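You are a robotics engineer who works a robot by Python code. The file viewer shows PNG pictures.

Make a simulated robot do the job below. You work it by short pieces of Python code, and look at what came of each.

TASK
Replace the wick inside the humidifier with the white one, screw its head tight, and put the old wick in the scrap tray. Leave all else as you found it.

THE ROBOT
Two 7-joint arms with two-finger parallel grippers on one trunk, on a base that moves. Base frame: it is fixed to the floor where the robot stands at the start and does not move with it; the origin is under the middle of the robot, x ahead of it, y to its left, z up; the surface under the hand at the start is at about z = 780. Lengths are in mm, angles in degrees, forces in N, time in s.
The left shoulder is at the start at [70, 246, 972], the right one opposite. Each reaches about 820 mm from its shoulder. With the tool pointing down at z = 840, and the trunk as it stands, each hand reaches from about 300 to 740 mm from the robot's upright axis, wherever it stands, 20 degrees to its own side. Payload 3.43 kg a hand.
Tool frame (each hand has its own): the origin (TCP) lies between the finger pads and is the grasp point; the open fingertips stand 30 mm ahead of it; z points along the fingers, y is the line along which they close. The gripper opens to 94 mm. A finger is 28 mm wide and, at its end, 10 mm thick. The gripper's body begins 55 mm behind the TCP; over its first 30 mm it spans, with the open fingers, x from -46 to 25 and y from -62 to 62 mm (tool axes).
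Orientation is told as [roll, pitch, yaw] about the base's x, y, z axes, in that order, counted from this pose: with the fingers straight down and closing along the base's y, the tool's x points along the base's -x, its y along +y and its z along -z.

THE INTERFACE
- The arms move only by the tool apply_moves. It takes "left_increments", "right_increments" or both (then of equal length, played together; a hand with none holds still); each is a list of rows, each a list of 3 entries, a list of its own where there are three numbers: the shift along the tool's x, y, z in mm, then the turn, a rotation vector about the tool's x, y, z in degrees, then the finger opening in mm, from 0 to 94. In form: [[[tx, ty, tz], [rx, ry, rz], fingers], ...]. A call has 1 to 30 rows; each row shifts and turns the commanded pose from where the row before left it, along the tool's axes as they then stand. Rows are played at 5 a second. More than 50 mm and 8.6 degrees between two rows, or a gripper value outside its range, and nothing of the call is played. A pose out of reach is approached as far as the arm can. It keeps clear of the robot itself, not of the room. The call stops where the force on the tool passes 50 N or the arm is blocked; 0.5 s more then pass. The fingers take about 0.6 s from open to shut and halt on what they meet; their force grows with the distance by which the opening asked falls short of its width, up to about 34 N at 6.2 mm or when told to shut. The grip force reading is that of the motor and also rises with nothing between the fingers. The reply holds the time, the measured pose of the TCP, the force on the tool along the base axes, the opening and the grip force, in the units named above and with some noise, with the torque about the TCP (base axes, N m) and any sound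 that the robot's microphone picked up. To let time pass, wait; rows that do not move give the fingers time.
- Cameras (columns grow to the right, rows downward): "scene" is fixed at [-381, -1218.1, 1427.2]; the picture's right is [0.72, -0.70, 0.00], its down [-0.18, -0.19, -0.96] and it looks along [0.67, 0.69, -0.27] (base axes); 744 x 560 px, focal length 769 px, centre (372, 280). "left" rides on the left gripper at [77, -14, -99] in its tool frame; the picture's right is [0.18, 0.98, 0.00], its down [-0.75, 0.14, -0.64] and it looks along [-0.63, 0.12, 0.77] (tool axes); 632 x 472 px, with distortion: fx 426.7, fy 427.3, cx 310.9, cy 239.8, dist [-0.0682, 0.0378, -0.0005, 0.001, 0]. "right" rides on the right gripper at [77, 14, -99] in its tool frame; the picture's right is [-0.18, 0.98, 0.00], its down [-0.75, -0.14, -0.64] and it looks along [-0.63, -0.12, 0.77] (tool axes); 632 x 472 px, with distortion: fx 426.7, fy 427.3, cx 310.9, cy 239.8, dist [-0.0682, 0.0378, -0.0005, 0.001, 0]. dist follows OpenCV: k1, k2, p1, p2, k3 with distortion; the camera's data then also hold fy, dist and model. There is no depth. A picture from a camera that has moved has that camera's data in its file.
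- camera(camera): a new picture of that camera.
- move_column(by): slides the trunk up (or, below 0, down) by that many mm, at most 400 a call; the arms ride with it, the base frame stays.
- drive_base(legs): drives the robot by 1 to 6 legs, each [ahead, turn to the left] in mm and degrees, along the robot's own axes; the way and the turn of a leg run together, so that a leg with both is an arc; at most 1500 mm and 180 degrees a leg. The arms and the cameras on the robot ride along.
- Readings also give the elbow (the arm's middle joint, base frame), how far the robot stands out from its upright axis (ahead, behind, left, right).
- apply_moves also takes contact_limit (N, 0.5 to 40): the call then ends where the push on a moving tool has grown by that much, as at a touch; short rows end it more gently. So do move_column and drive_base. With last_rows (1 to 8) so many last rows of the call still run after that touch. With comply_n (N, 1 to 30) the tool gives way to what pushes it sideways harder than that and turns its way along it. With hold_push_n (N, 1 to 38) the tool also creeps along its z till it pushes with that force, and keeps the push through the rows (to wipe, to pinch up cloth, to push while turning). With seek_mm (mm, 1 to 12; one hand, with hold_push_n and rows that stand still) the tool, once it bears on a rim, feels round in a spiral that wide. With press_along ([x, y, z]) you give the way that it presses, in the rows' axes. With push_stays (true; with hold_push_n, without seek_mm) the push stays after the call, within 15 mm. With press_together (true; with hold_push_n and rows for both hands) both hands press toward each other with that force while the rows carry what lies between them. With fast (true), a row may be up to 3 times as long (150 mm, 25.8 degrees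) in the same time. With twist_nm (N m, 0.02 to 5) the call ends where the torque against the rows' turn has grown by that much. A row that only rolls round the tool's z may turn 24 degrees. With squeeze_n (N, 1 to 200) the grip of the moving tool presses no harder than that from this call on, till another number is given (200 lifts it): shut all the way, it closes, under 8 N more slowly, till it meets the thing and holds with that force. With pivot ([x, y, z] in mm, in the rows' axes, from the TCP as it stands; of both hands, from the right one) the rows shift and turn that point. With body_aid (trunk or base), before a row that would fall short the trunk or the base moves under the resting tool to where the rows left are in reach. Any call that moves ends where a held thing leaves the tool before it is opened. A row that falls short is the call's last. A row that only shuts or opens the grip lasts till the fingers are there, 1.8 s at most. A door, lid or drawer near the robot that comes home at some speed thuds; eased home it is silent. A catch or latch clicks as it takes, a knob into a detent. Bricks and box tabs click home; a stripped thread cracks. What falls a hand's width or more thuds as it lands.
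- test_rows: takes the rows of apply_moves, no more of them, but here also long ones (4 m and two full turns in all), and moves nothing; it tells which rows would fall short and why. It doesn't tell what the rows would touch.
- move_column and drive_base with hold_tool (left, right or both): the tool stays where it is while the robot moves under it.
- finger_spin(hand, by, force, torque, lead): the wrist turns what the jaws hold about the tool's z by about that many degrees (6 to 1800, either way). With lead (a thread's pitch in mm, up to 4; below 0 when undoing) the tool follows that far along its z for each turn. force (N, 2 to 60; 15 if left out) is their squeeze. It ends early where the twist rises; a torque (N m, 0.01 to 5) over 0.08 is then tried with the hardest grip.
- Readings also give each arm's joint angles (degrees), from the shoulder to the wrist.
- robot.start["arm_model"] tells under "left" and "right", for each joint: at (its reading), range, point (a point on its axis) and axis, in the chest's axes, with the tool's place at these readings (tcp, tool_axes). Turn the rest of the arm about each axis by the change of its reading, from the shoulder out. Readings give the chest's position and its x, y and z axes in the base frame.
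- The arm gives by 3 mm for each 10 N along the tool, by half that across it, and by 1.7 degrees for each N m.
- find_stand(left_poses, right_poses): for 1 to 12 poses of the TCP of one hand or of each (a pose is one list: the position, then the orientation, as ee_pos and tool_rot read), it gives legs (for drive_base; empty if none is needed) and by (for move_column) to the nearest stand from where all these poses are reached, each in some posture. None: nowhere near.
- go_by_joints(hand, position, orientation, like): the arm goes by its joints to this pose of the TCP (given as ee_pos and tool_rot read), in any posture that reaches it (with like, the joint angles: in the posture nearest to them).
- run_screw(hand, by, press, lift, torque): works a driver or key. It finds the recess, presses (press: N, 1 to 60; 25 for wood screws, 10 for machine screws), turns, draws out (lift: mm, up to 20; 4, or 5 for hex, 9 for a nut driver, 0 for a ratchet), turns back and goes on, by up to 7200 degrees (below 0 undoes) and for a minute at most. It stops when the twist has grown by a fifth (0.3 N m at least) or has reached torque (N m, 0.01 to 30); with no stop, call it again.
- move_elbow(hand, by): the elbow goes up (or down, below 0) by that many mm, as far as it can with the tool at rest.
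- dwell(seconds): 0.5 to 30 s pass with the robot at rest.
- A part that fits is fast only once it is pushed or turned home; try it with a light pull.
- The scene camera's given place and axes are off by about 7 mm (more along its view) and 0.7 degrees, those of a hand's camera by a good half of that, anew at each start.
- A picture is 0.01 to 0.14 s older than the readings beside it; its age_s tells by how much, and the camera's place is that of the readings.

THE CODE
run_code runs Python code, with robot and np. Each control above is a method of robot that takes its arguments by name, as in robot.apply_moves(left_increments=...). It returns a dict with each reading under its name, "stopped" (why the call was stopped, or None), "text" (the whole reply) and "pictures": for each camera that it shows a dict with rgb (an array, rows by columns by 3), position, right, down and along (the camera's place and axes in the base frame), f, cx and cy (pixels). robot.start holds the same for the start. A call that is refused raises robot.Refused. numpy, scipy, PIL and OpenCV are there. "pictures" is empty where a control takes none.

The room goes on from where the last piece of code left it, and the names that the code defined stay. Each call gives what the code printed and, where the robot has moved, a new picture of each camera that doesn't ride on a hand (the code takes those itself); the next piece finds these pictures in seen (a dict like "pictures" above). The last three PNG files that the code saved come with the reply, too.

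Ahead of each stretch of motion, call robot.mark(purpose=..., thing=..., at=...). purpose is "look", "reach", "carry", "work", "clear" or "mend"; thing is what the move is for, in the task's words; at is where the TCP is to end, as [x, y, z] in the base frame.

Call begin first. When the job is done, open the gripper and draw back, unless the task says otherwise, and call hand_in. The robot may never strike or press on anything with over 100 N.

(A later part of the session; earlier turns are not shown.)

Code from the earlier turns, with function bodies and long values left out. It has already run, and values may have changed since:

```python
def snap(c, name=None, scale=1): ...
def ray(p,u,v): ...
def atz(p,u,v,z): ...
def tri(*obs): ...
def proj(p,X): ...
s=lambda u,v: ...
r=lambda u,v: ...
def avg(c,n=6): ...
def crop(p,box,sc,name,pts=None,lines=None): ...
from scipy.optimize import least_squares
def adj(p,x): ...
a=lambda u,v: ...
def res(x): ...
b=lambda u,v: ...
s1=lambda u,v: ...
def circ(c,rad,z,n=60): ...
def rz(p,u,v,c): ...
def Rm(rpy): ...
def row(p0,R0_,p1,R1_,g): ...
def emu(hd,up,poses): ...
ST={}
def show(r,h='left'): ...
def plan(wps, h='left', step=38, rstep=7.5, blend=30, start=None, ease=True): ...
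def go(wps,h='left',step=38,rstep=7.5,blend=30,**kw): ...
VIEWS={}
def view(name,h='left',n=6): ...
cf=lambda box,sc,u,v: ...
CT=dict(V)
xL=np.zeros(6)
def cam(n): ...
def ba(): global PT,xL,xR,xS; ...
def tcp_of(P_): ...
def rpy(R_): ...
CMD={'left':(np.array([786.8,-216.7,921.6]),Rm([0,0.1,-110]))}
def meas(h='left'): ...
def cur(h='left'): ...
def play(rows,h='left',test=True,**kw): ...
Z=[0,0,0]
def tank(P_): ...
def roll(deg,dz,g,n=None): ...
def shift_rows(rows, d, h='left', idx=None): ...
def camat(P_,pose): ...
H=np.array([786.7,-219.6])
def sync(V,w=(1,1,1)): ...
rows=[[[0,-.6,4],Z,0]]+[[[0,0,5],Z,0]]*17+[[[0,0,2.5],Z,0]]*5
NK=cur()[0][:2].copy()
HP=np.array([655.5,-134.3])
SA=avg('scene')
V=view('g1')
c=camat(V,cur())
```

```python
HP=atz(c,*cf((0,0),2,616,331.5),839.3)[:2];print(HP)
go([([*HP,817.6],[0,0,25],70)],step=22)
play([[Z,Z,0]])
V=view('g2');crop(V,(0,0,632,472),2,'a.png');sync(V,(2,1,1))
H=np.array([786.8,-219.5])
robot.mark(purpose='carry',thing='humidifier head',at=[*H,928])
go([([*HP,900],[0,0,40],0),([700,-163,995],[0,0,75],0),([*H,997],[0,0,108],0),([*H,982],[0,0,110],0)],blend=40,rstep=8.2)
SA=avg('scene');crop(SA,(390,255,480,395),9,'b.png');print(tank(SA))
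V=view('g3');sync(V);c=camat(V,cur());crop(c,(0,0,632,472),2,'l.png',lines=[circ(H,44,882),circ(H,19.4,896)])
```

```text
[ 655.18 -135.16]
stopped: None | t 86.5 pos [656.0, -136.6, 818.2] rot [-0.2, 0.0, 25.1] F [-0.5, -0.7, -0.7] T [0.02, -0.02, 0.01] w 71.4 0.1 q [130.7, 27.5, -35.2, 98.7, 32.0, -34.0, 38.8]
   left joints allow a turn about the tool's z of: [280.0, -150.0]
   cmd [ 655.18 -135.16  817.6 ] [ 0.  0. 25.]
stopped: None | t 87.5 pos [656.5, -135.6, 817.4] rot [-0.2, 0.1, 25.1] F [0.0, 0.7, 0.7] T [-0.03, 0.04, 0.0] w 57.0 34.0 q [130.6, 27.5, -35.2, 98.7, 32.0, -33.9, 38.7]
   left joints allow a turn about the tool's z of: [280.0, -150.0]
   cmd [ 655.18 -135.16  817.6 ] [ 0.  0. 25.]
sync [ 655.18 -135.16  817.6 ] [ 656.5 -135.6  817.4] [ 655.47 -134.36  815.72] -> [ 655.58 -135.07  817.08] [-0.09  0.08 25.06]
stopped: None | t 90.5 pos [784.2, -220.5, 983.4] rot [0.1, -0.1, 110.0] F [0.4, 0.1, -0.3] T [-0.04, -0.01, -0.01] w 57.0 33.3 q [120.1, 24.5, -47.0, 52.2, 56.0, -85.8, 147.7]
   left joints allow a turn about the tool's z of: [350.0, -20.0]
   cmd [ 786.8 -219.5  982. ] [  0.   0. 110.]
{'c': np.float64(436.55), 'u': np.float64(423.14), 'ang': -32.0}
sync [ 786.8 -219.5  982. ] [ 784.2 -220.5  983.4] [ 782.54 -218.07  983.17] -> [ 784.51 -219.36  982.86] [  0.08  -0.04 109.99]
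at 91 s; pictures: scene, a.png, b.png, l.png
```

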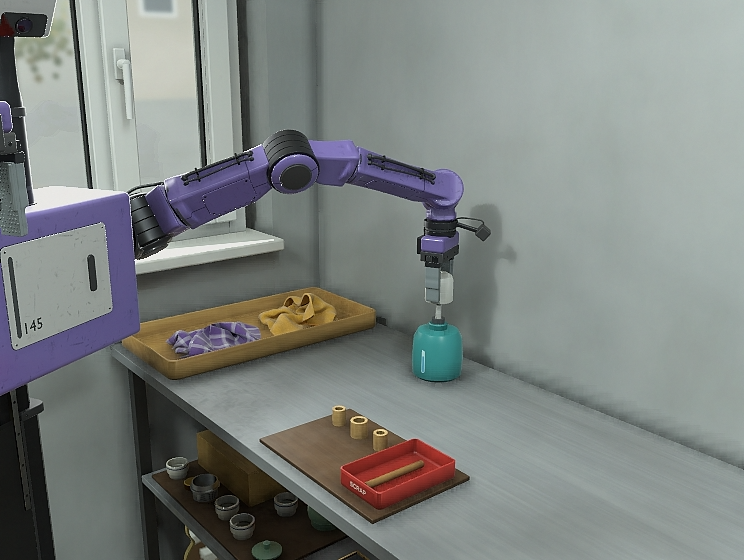

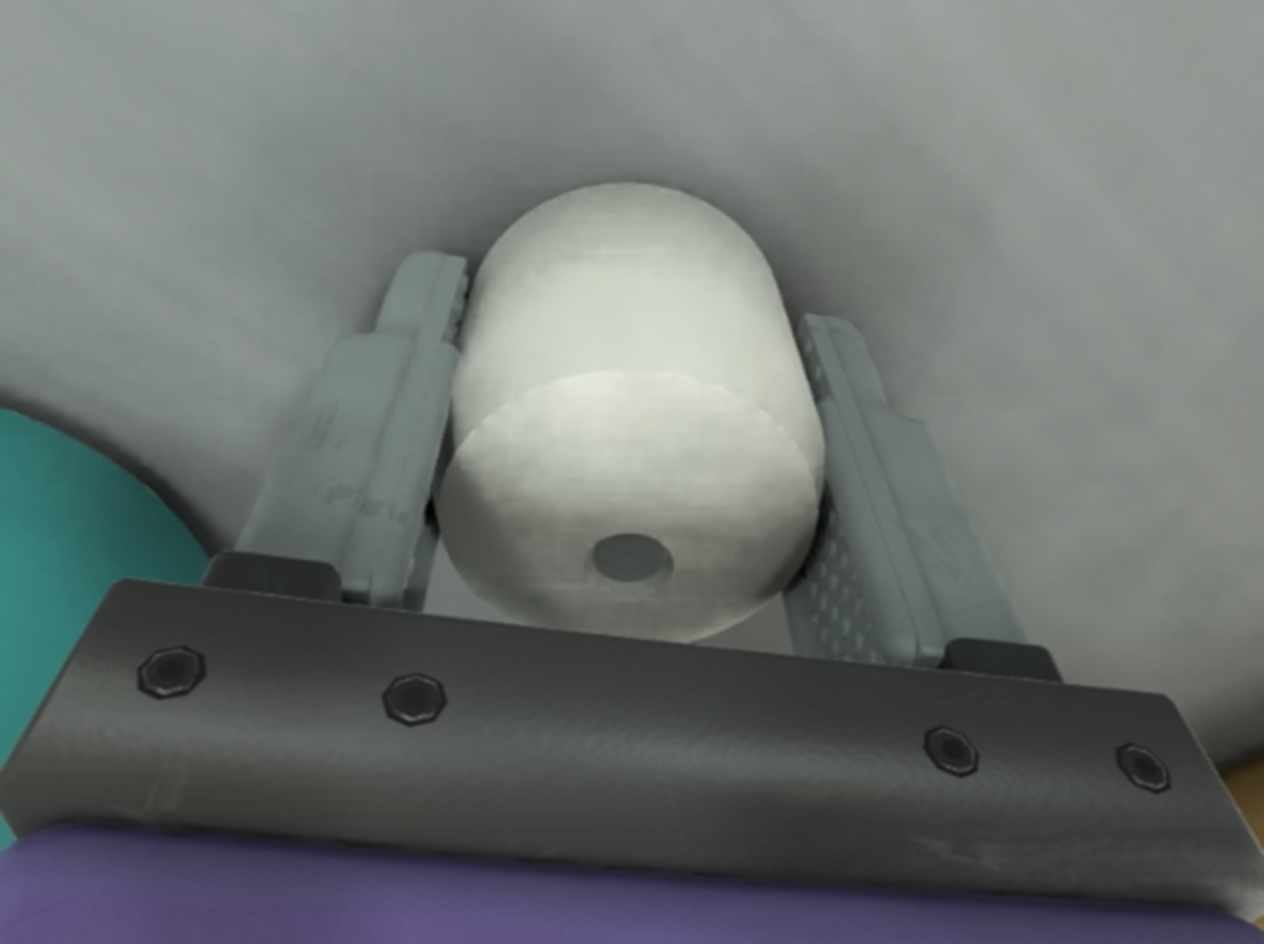

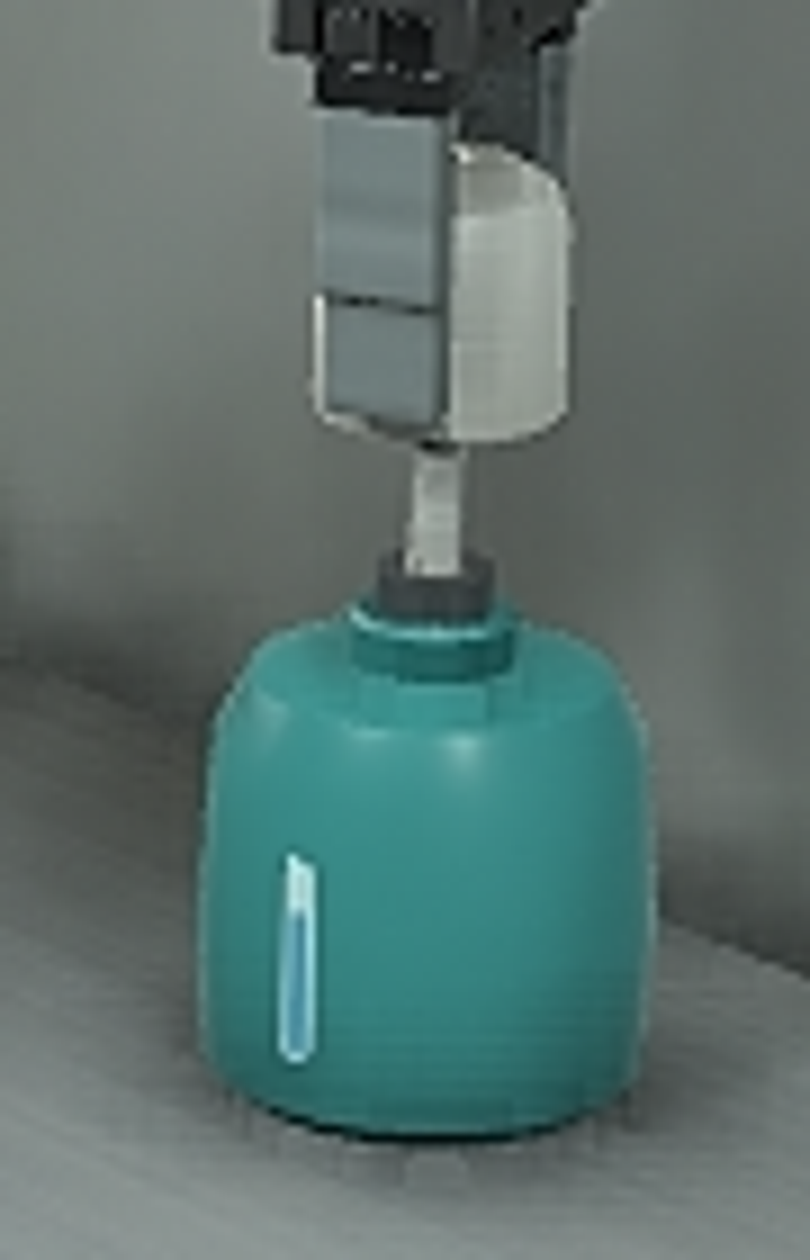

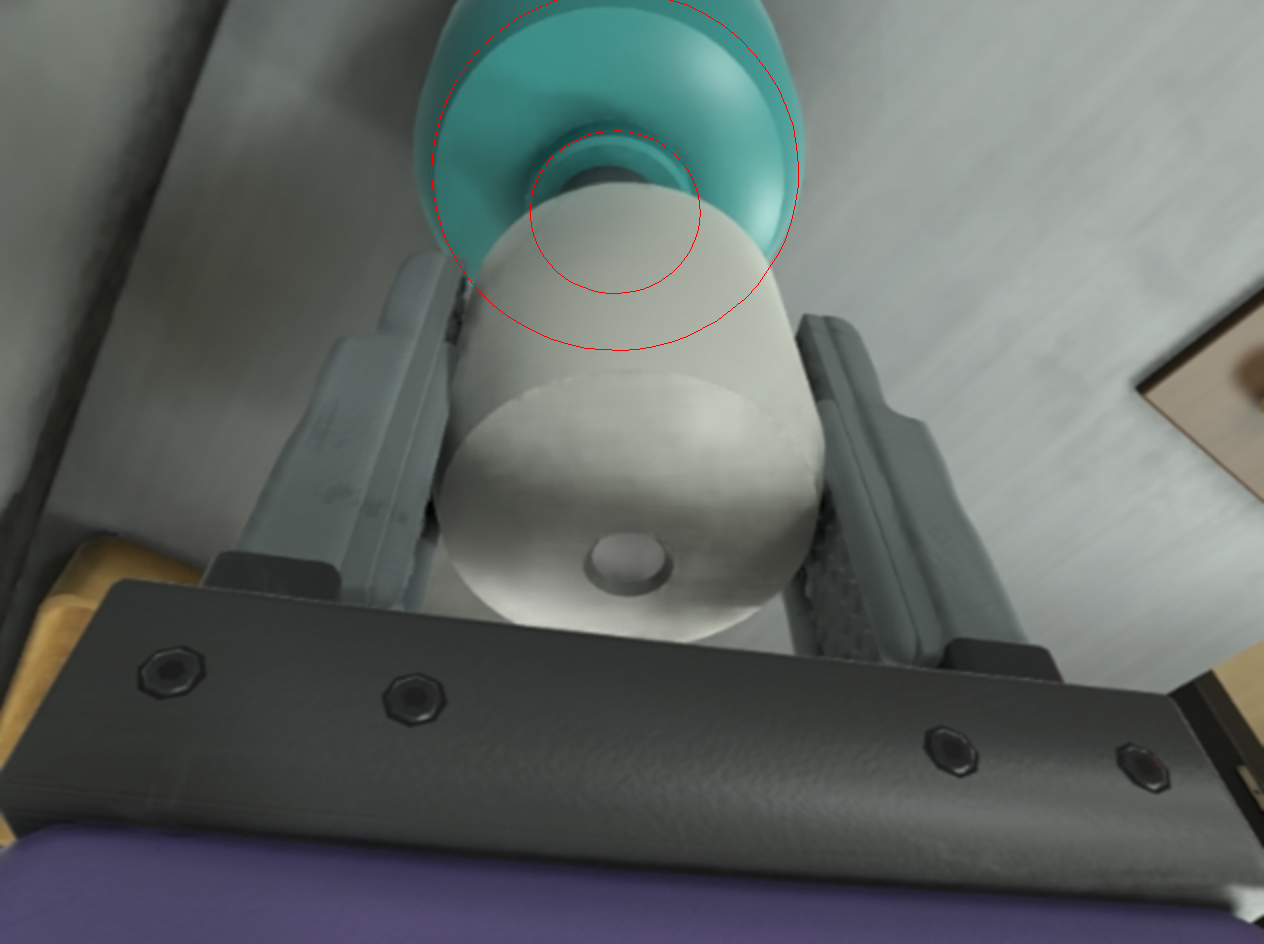

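```python
from scipy.ndimage import map_coordinates,gaussian_filter
def fitcircle(V,zt,rad,angs,c0=(0,0),fixr=False,span=2.5):
    c=adj(CT,xL);im=gaussian_filter(V['rgb'][...,1].astype(float),.7);x=np.array([*c0,rad],float)
    for it in range(3):
        P=[]
        for a_ in np.radians(angs):
            rr=x[2]+np.linspace(-span,span,51)
            X=np.stack([x[0]+rr*np.cos(a_),x[1]+rr*np.sin(a_),np.full(51,zt)],1);uv=proj(c,X)
            if uv[:,1].min()<1:continue
            g=np.abs(np.gradient(map_coordinates(im,uv[:,::-1].T,order=3)));k=g.argmax()
            if 2<k<48:P.append(X[k,:2])
        P=np.array(P)
        f=least_squares(lambda y:np.linalg.norm(P-y[:2],axis=1)-(rad if fixr else y[2]),x,loss='cauchy',f_scale=.2);x=f.x
        if fixr:x[2]=rad
    return x,len(P),np.median(np.abs(f.fun))
for n,z,c0 in (('h8',930.3,(0,0)),('h7',928.3,(0,0)),('h9',985.5,(0,0)),('i2',944.1,(0,0)),('i1',1039.4,(0,0)),('g3',983,(-1,-3.5))):
    print(n,fitcircle(VIEWS[n],z-881.5,42,np.arange(-85,86,3),c0))
for n,z,c0 in (('h9',985.5,(0,0)),('i2',944.1,(0,0)),('g3',983,(-1,-3.5))):
    print('neck',n,fitcircle(VIEWS[n],z-896,19.4,np.arange(-80,55,3),c0,span=1.2))
```

```text
h8 (array([ 1.26, -0.27, 41.76]), 53, np.float64(0.1166942886825808))
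h7 (array([ 0.71, -0.3 , 42.03]), 56, np.float64(0.006893359259077414))
h9 (array([ 1.12,  0.39, 42.19]), 42, np.float64(0.006658417751317813))
i2 (array([ 0.02, -0.65, 42.24]), 54, np.float64(0.01560333312769302))
i1 (array([-0.85, -1.56, 42.35]), 28, np.float64(0.08043787777721789))
g3 (array([-0.61, -3.42, 42.11]), 46, np.float64(0.00310917011020706))
neck h9 (array([-1.04,  0.11, 19.86]), 44, np.float64(0.15467975917549914))
neck i2 (array([-0.21, -0.38, 20.06]), 43, np.float64(0.047911061414502853))
neck g3 (array([-0.68, -3.19, 19.81]), 44, np.float64(0.04482333900235602))
at 91 s; pictures: none, as the robot has not moved
```

```python
rows=[[[-1.3,-3.2,4],Z,0]]+[[[0,0,5],Z,0]]*8
play(rows,contact_limit=3)
V=view('g4');fc=fitcircle(V,cur()[0][2]-881.5,42,np.arange(-85,86,3));print(fc)
e=fc[0][:2]-[.7,-.3]
if not ST['stopped'] and np.linalg.norm(e)<2.5:
    play([[[e[0],e[1],1.5],Z,0]]+[[[0,0,2],Z,0]]*8,contact_limit=5)
SA=avg('scene');crop(SA,(390,285,480,395),10,'b.png');print(tank(SA))
V=view('g5');crop(V,(0,0,632,472),2,'l.png');print(fitcircle(V,cur()[0][2]-881.5,42,np.arange(-85,86,3)))
```

```text
stopped: None | t 92.8 pos [789.2, -218.9, 938.1] rot [0.2, 0.0, 109.8] F [-0.6, 0.0, -0.5] T [-0.02, -0.04, -0.01] w 57.0 33.3 q [114.9, 26.5, -44.5, 51.1, 55.9, -81.1, 145.2]
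   left joints allow a turn about the tool's z of: [350.0, -30.0]
   cmd [ 787.01 -217.04  938.85] [  0.08  -0.04 109.99]
(array([ 0.06,  1.82, 42.25]), 53, np.float64(0.08090850535710814))
stopped: stopped in row 8 (left hand): the force on the tool changed by as much as was asked; the commanded pose now lies on the row's line, as far along as the tool got | t 95.0 pos [786.0, -219.8, 928.5] rot [-0.1, 0.0, 109.8] F [-1.4, 0.8, 0.1] T [0.01, -0.13, -0.04] w 57.0 34.5 q [113.5, 25.1, -45.8, 52.4, 58.3, -79.7, 143.5]
   left joints allow a turn about the tool's z of: [350.0, -30.0]
   stopped in row 8 (left hand): the force on the tool changed by as much as was asked; the commanded pose now lies on the row's line, as far along as the tool got
   cmd [ 786.  -219.8  928.5] [ -0.1   0.  109.8]
{'c': np.float64(436.33), 'u': np.float64(421.67), 'ang': -35.4}
(array([ 0.6 , -0.21, 42.05]), 57, np.float64(0.03017751882287456))
at 95 s; pictures: scene, b.png, l.png
```

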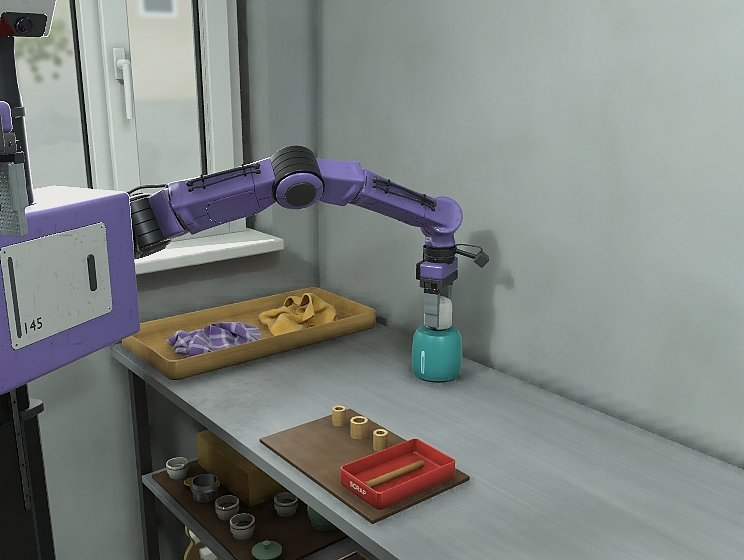

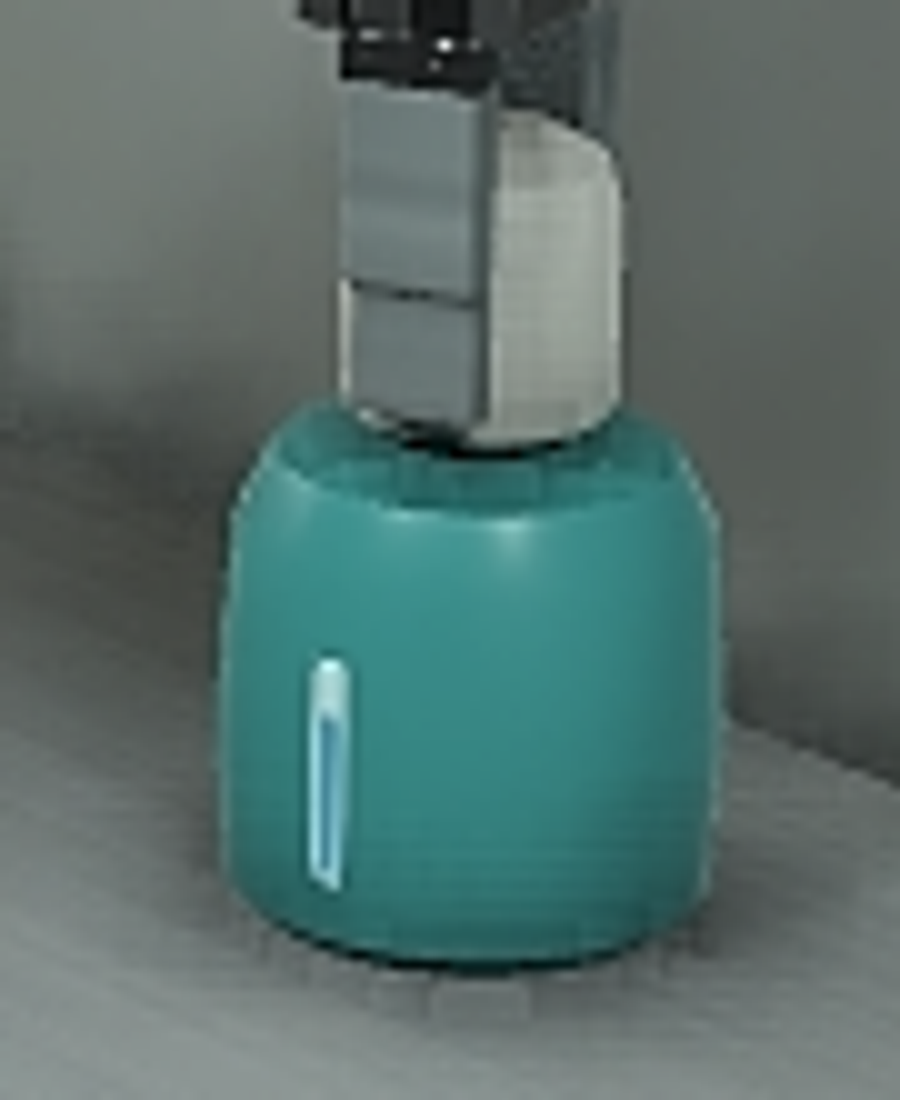

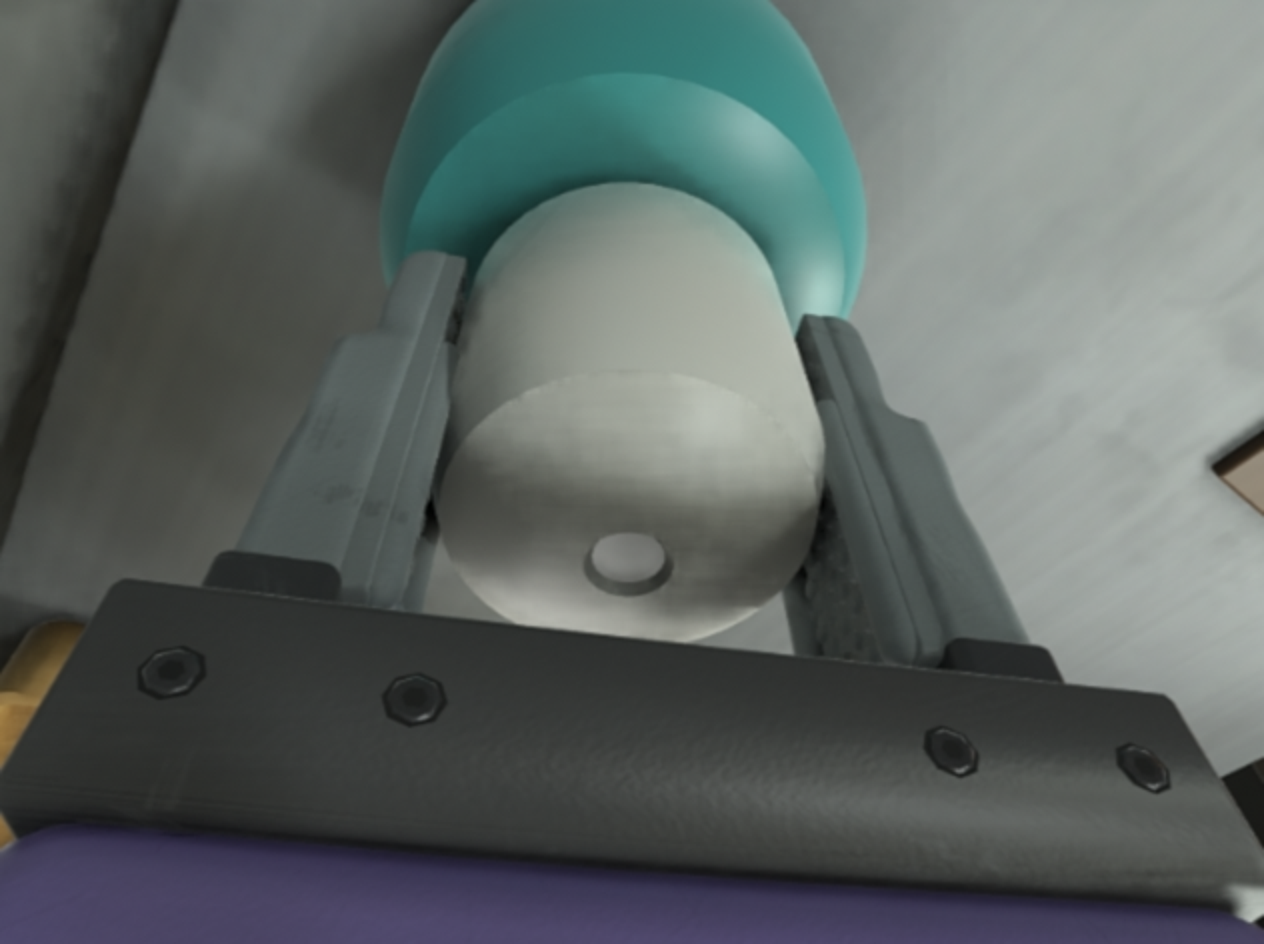

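```python
robot.mark(purpose='work',thing='humidifier head',at=[786,-220,922])
play([[[0,0,2],Z,0]]+roll(240,2.0,0,12),twist_nm=.25)
SA=avg('scene');crop(SA,(390,285,480,395),10,'b.png');print(tank(SA))
V=view('s1');crop(V,(0,0,632,472),2,'l.png')
def gap(V):
    # distance TCP -> tank shoulder, from the shoulder's apparent radius
    x,n,e=fitcircle(V,43,42,np.arange(-85,86,3),span=3);x,n,e=fitcircle(V,43,x[2],np.arange(-85,86,3),x[:2],span=1)
    cz=adj(CT,xL)['position'][2];return round((43-cz)*42.05/x[2]+cz,2),x
for n in ('h3','h4','h5','h6','h7','g5','s1'):print(n,gap(VIEWS[n]))
```

```text
stopped: None | t 98.2 pos [785.6, -219.3, 926.4] rot [-0.2, 0.0, -130.0] F [-1.2, -0.3, 5.8] T [0.03, 0.1, 0.01] w 57.0 33.9 q [124.0, 41.3, -16.0, 51.5, 13.0, -75.4, -80.6]
   left joints allow a turn about the tool's z of: [110.0, -270.0]
   cmd [ 786.01 -219.8   924.5 ] [   0.05    0.09 -130.2 ]
{'c': np.float64(436.32), 'u': np.float64(421.6), 'ang': -35.6}
h3 (np.float64(40.86), array([-1.06, -0.2 , 42.69]))
h4 (np.float64(40.96), array([-0.91, -0.2 , 42.66]))
h5 (np.float64(42.31), array([-0.12, -0.4 , 42.25]))
h6 (np.float64(44.99), array([ 1.48, -0.69, 41.47]))
h7 (np.float64(46.81), array([ 2.72, -0.68, 40.96]))
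g5 (np.float64(47.12), array([ 2.77, -0.64, 40.87]))
s1 (np.float64(44.95), array([ 1.68, -0.37, 41.48]))
at 98 s; pictures: scene, b.png, l.png
```

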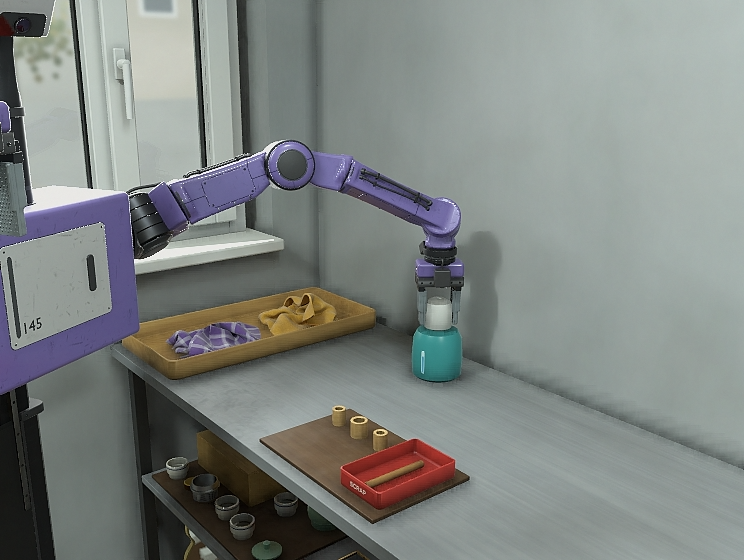

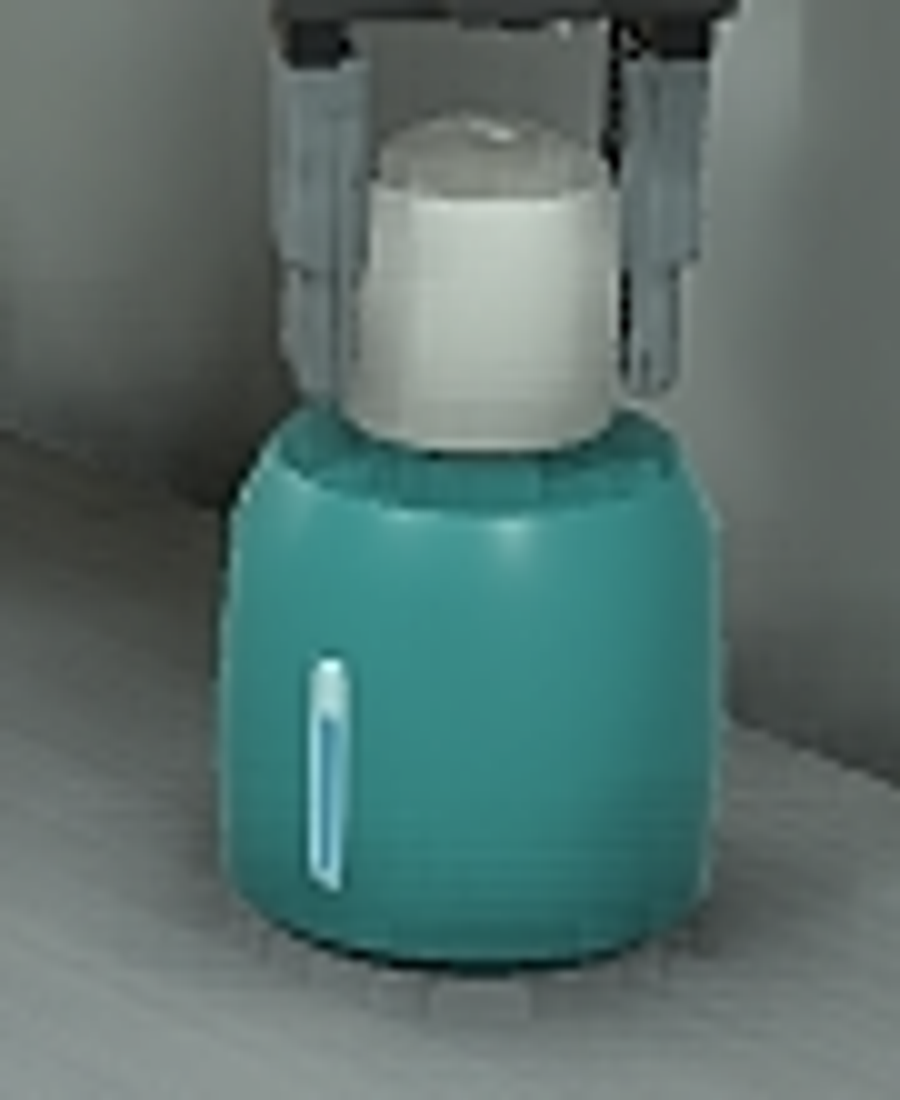

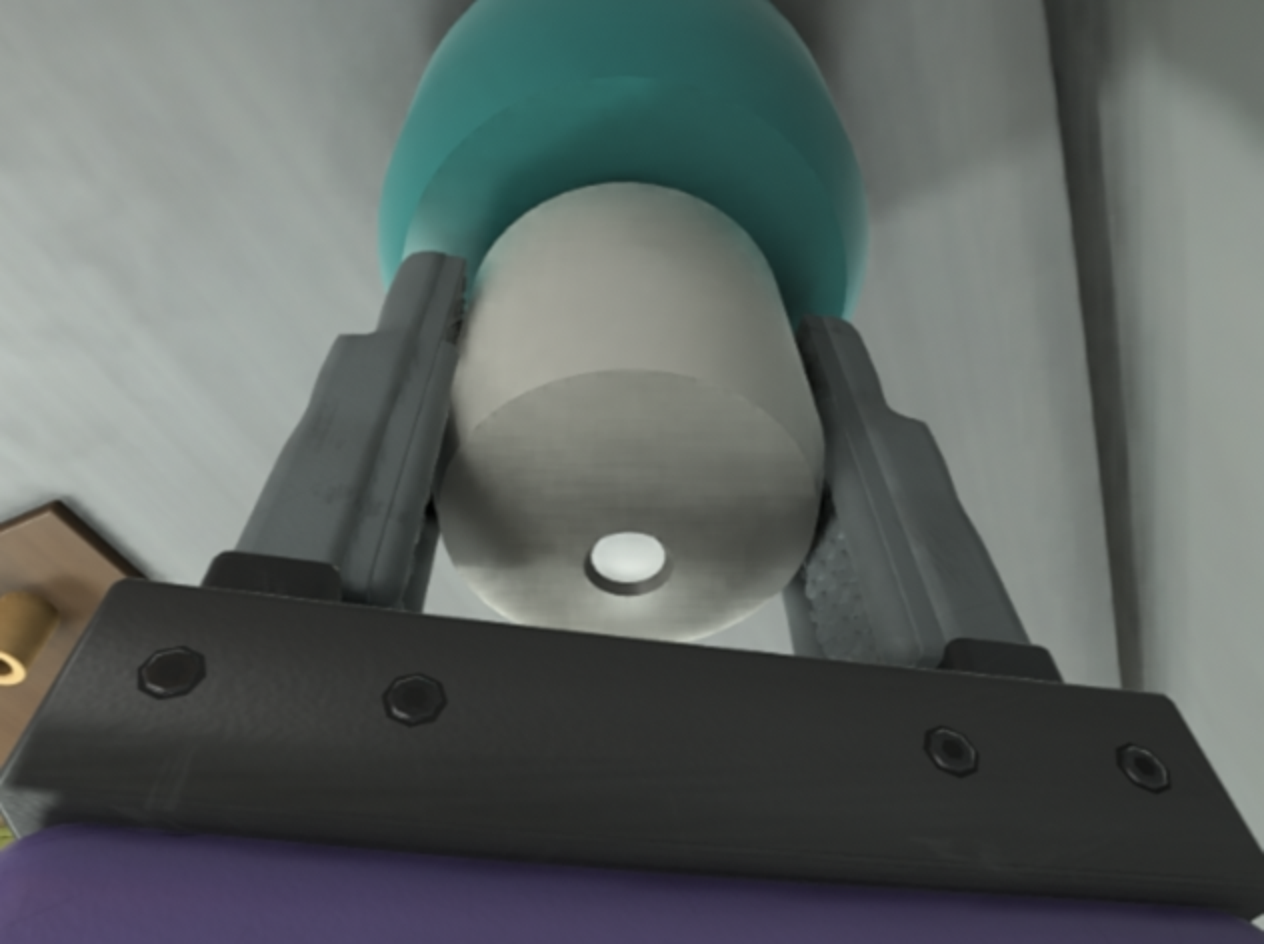

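```python
play([[[0,0,-1.8],Z,72]]+[[Z,Z,72]]+roll(-245,0,72,11)+[[Z,Z,0]])
play([[[0,0,2],Z,0]]+roll(252,2.1,0,12),twist_nm=.25)
SA=avg('scene');crop(SA,(390,285,480,395),10,'b.png');print(tank(SA))
V=view('s2');crop(V,(0,0,632,472),2,'l.png');print(gap(V))
```

```text
stopped: None | t 102.0 pos [786.7, -219.0, 925.5] rot [-0.1, 0.1, 114.8] F [-2.9, -1.0, -0.1] T [0.0, -0.01, 0.0] w 57.0 34.1 q [113.4, 25.3, -45.7, 52.6, 58.3, -79.2, 148.2]
   left joints allow a turn about the tool's z of: [350.0, -20.0]
   cmd [ 786.  -219.8  926.3] [ -0.1    0.01 114.8 ]
stopped: None | t 105.2 pos [785.6, -219.6, 923.3] rot [-0.1, 0.1, -137.1] F [1.8, -2.3, 4.9] T [0.08, 0.07, 0.01] w 57.0 34.1 q [123.8, 41.8, -15.1, 51.7, 11.7, -74.8, -87.5]
   left joints allow a turn about the tool's z of: [100.0, -280.0]
   cmd [ 786.01 -219.8   922.2 ] [   0.04    0.09 -137.2 ]
{'c': np.float64(436.33), 'u': np.float64(421.66), 'ang': -35.4}
(np.float64(41.84), array([ 0.1 , -0.23, 42.39]))
at 105 s; pictures: scene, b.png, l.png
```

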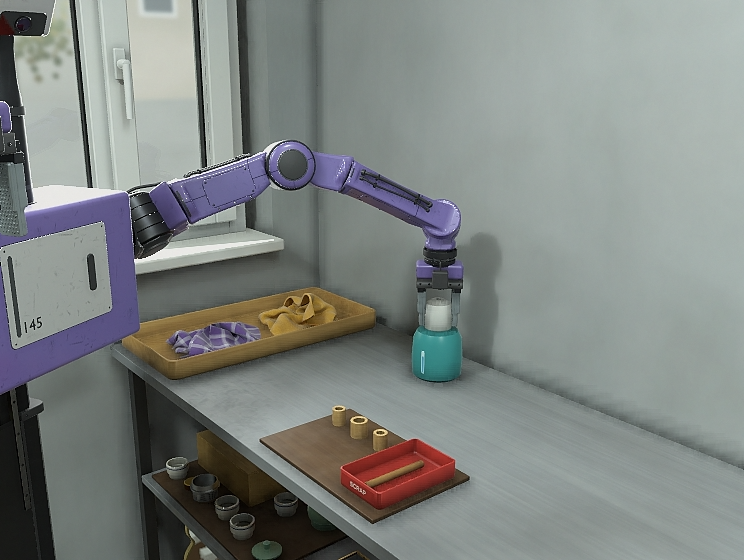

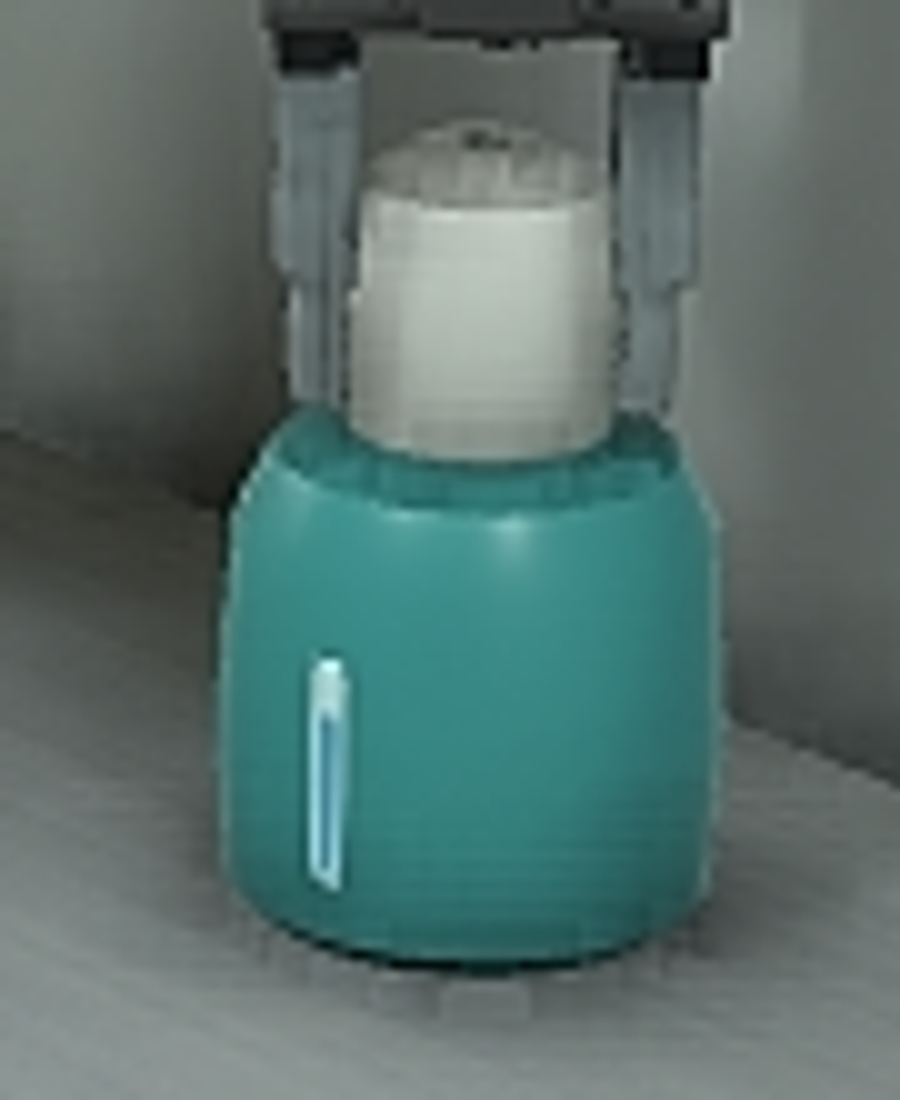

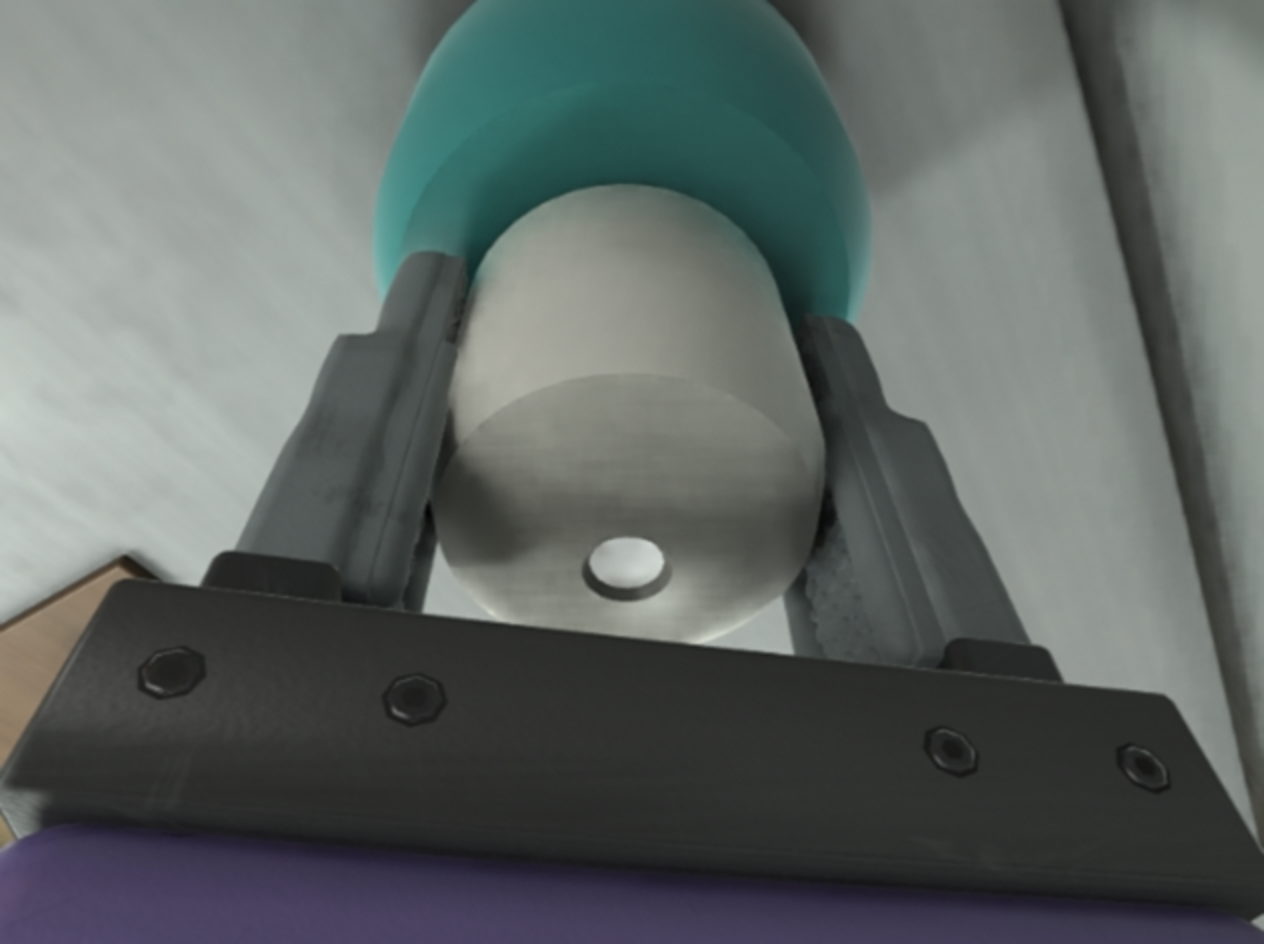

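```python
play([[[0,0,-2.0],Z,72]]+[[Z,Z,72]]+roll(-254,0,72,11)+[[Z,Z,0]])
play([[[0,0,2],Z,0]]+roll(180,4.5,0,9),twist_nm=.25)
print(tank(avg('scene')))
if not ST['stopped']:
    play(roll(56,.5,0,14)+[[Z,Z,0]]*3,twist_nm=.4)
SA=avg('scene');crop(SA,(390,285,480,395),10,'b.png');print(tank(SA))
V=view('s3');crop(V,(0,0,632,472),2,'l.png');print(gap(V))
```

```text
stopped: None | t 109.0 pos [786.8, -218.0, 922.7] rot [-0.1, -0.1, 116.8] F [-1.0, 0.5, 0.1] T [0.01, 0.0, -0.02] w 57.0 34.3 q [112.8, 25.5, -45.2, 52.2, 58.0, -79.0, 150.3]
   left joints allow a turn about the tool's z of: [350.0, -20.0]
   cmd [ 786.01 -219.8   924.2 ] [ -0.1    0.01 116.8 ]
stopped: None | t 111.6 pos [787.1, -219.6, 922.1] rot [-0.1, -0.1, -63.3] F [0.8, 0.8, 6.3] T [0.11, 0.14, 0.05] w 57.0 33.8 q [120.0, 35.0, -27.0, 51.3, 29.9, -74.7, -21.0]
   left joints allow a turn about the tool's z of: [170.0, -200.0]
   cmd [ 786.02 -219.79  917.7 ] [  0.1   -0.01 -63.2 ]
{'c': np.float64(436.3), 'u': np.float64(421.68), 'ang': -35.3}
stopped: stopped in row 14 (left hand): the torque grew by the amount asked; the commanded pose is now the measured one | t 115.0 pos [786.8, -219.8, 921.7] rot [-0.2, 0.0, -114.6] F [-2.8, 0.5, 1.8] T [0.03, 0.0, -0.15] w 57.0 33.8 q [122.5, 39.7, -18.7, 51.4, 17.4, -74.6, -67.4]
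   left joints allow a turn about the tool's z of: [120.0, -250.0]
   stopped in row 14 (left hand): the torque grew by the amount asked; the commanded pose is now the measured one
   cmd [ 786.8 -219.8  921.7] [  -0.2    0.  -114.6]
{'c': np.float64(436.34), 'u': np.float64(421.55), 'ang': -35.8}
(np.float64(39.01), array([-1.42,  0.28, 43.26]))
at 115 s; pictures: scene, b.png, l.png
```

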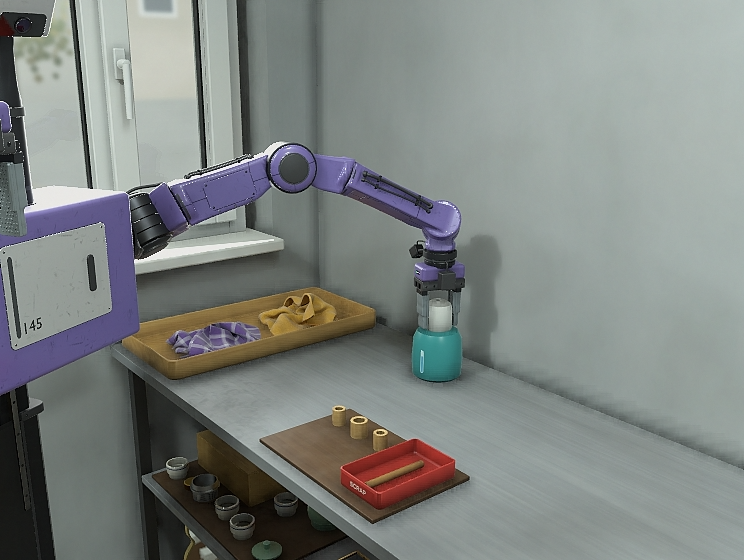

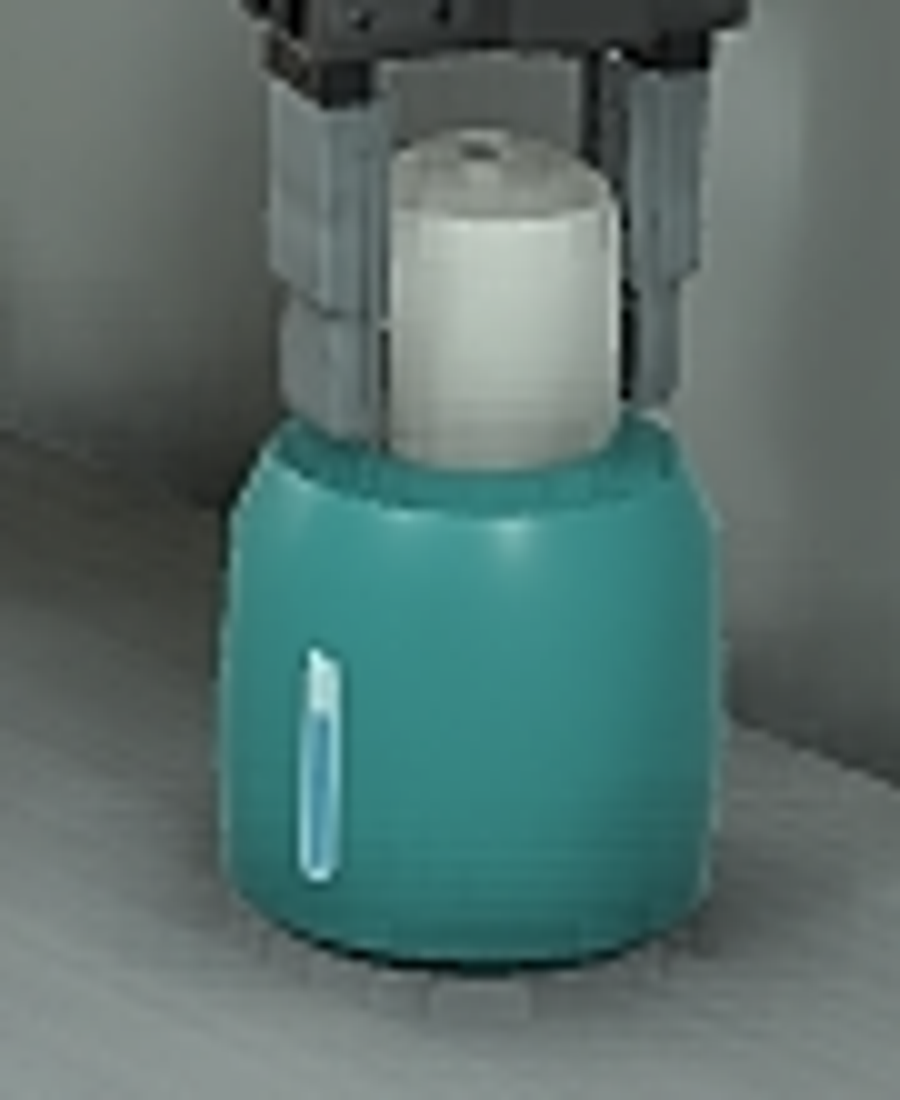

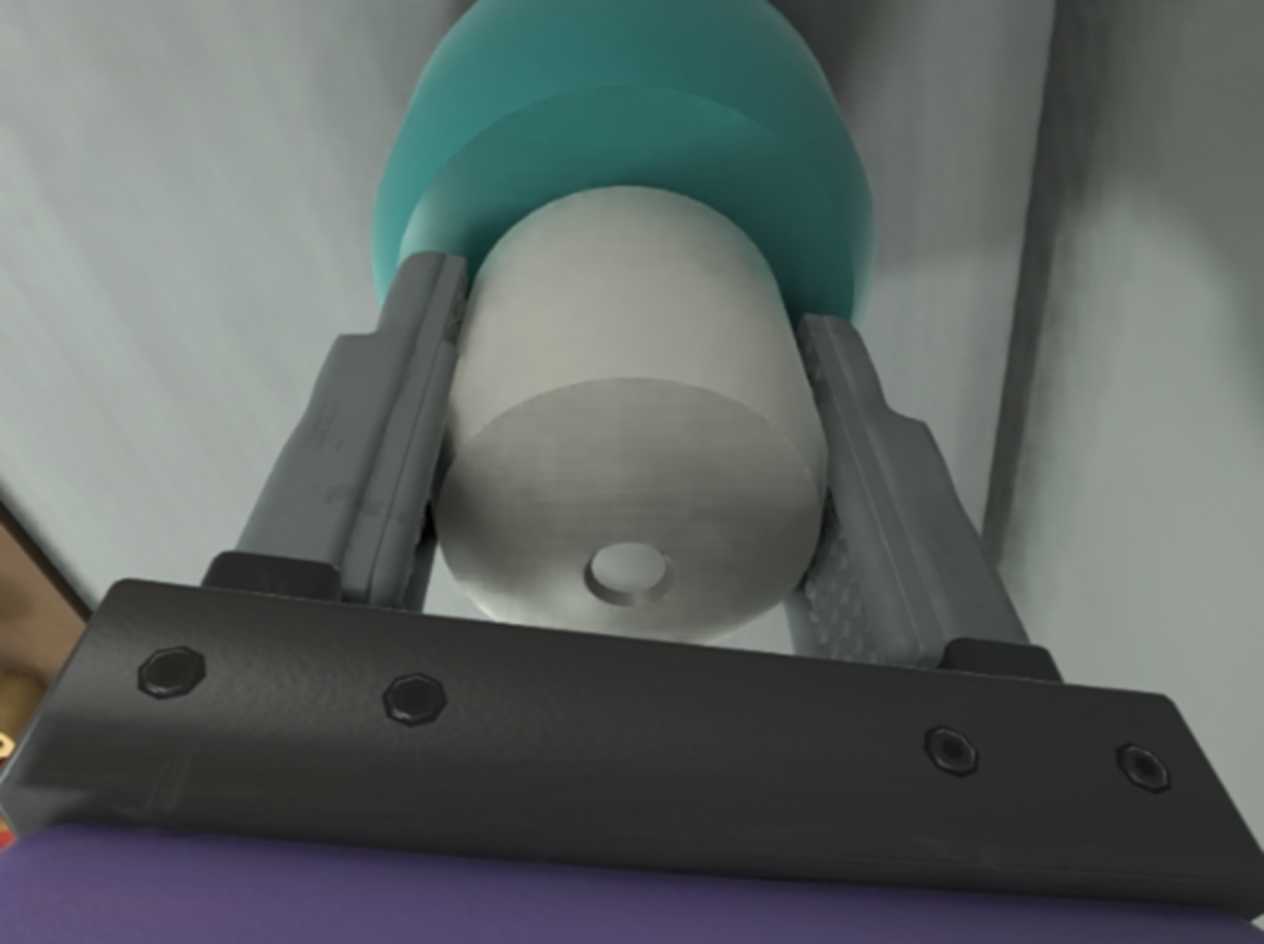

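```python
play([[[0,0,2.5],Z,0]]+roll(5,0,0,4)+[[Z,Z,0]]*2,twist_nm=.9)
SA=avg('scene');crop(SA,(390,285,480,395),10,'b.png');print(tank(SA))
```

```text
stopped: None | t 116.9 pos [786.7, -219.3, 921.7] rot [-0.2, 0.1, -118.8] F [-2.8, 0.7, 5.7] T [0.08, 0.1, 0.36] w 57.0 34.1 q [122.4, 40.2, -17.8, 51.1, 16.4, -74.8, -71.1]
   left joints allow a turn about the tool's z of: [120.0, -260.0]
   cmd [ 786.79 -219.8   919.2 ] [  -0.2    -0.02 -119.6 ]
{'c': np.float64(436.23), 'u': np.float64(419.94), 'ang': -40.1}
at 117 s; pictures: scene, b.png
```

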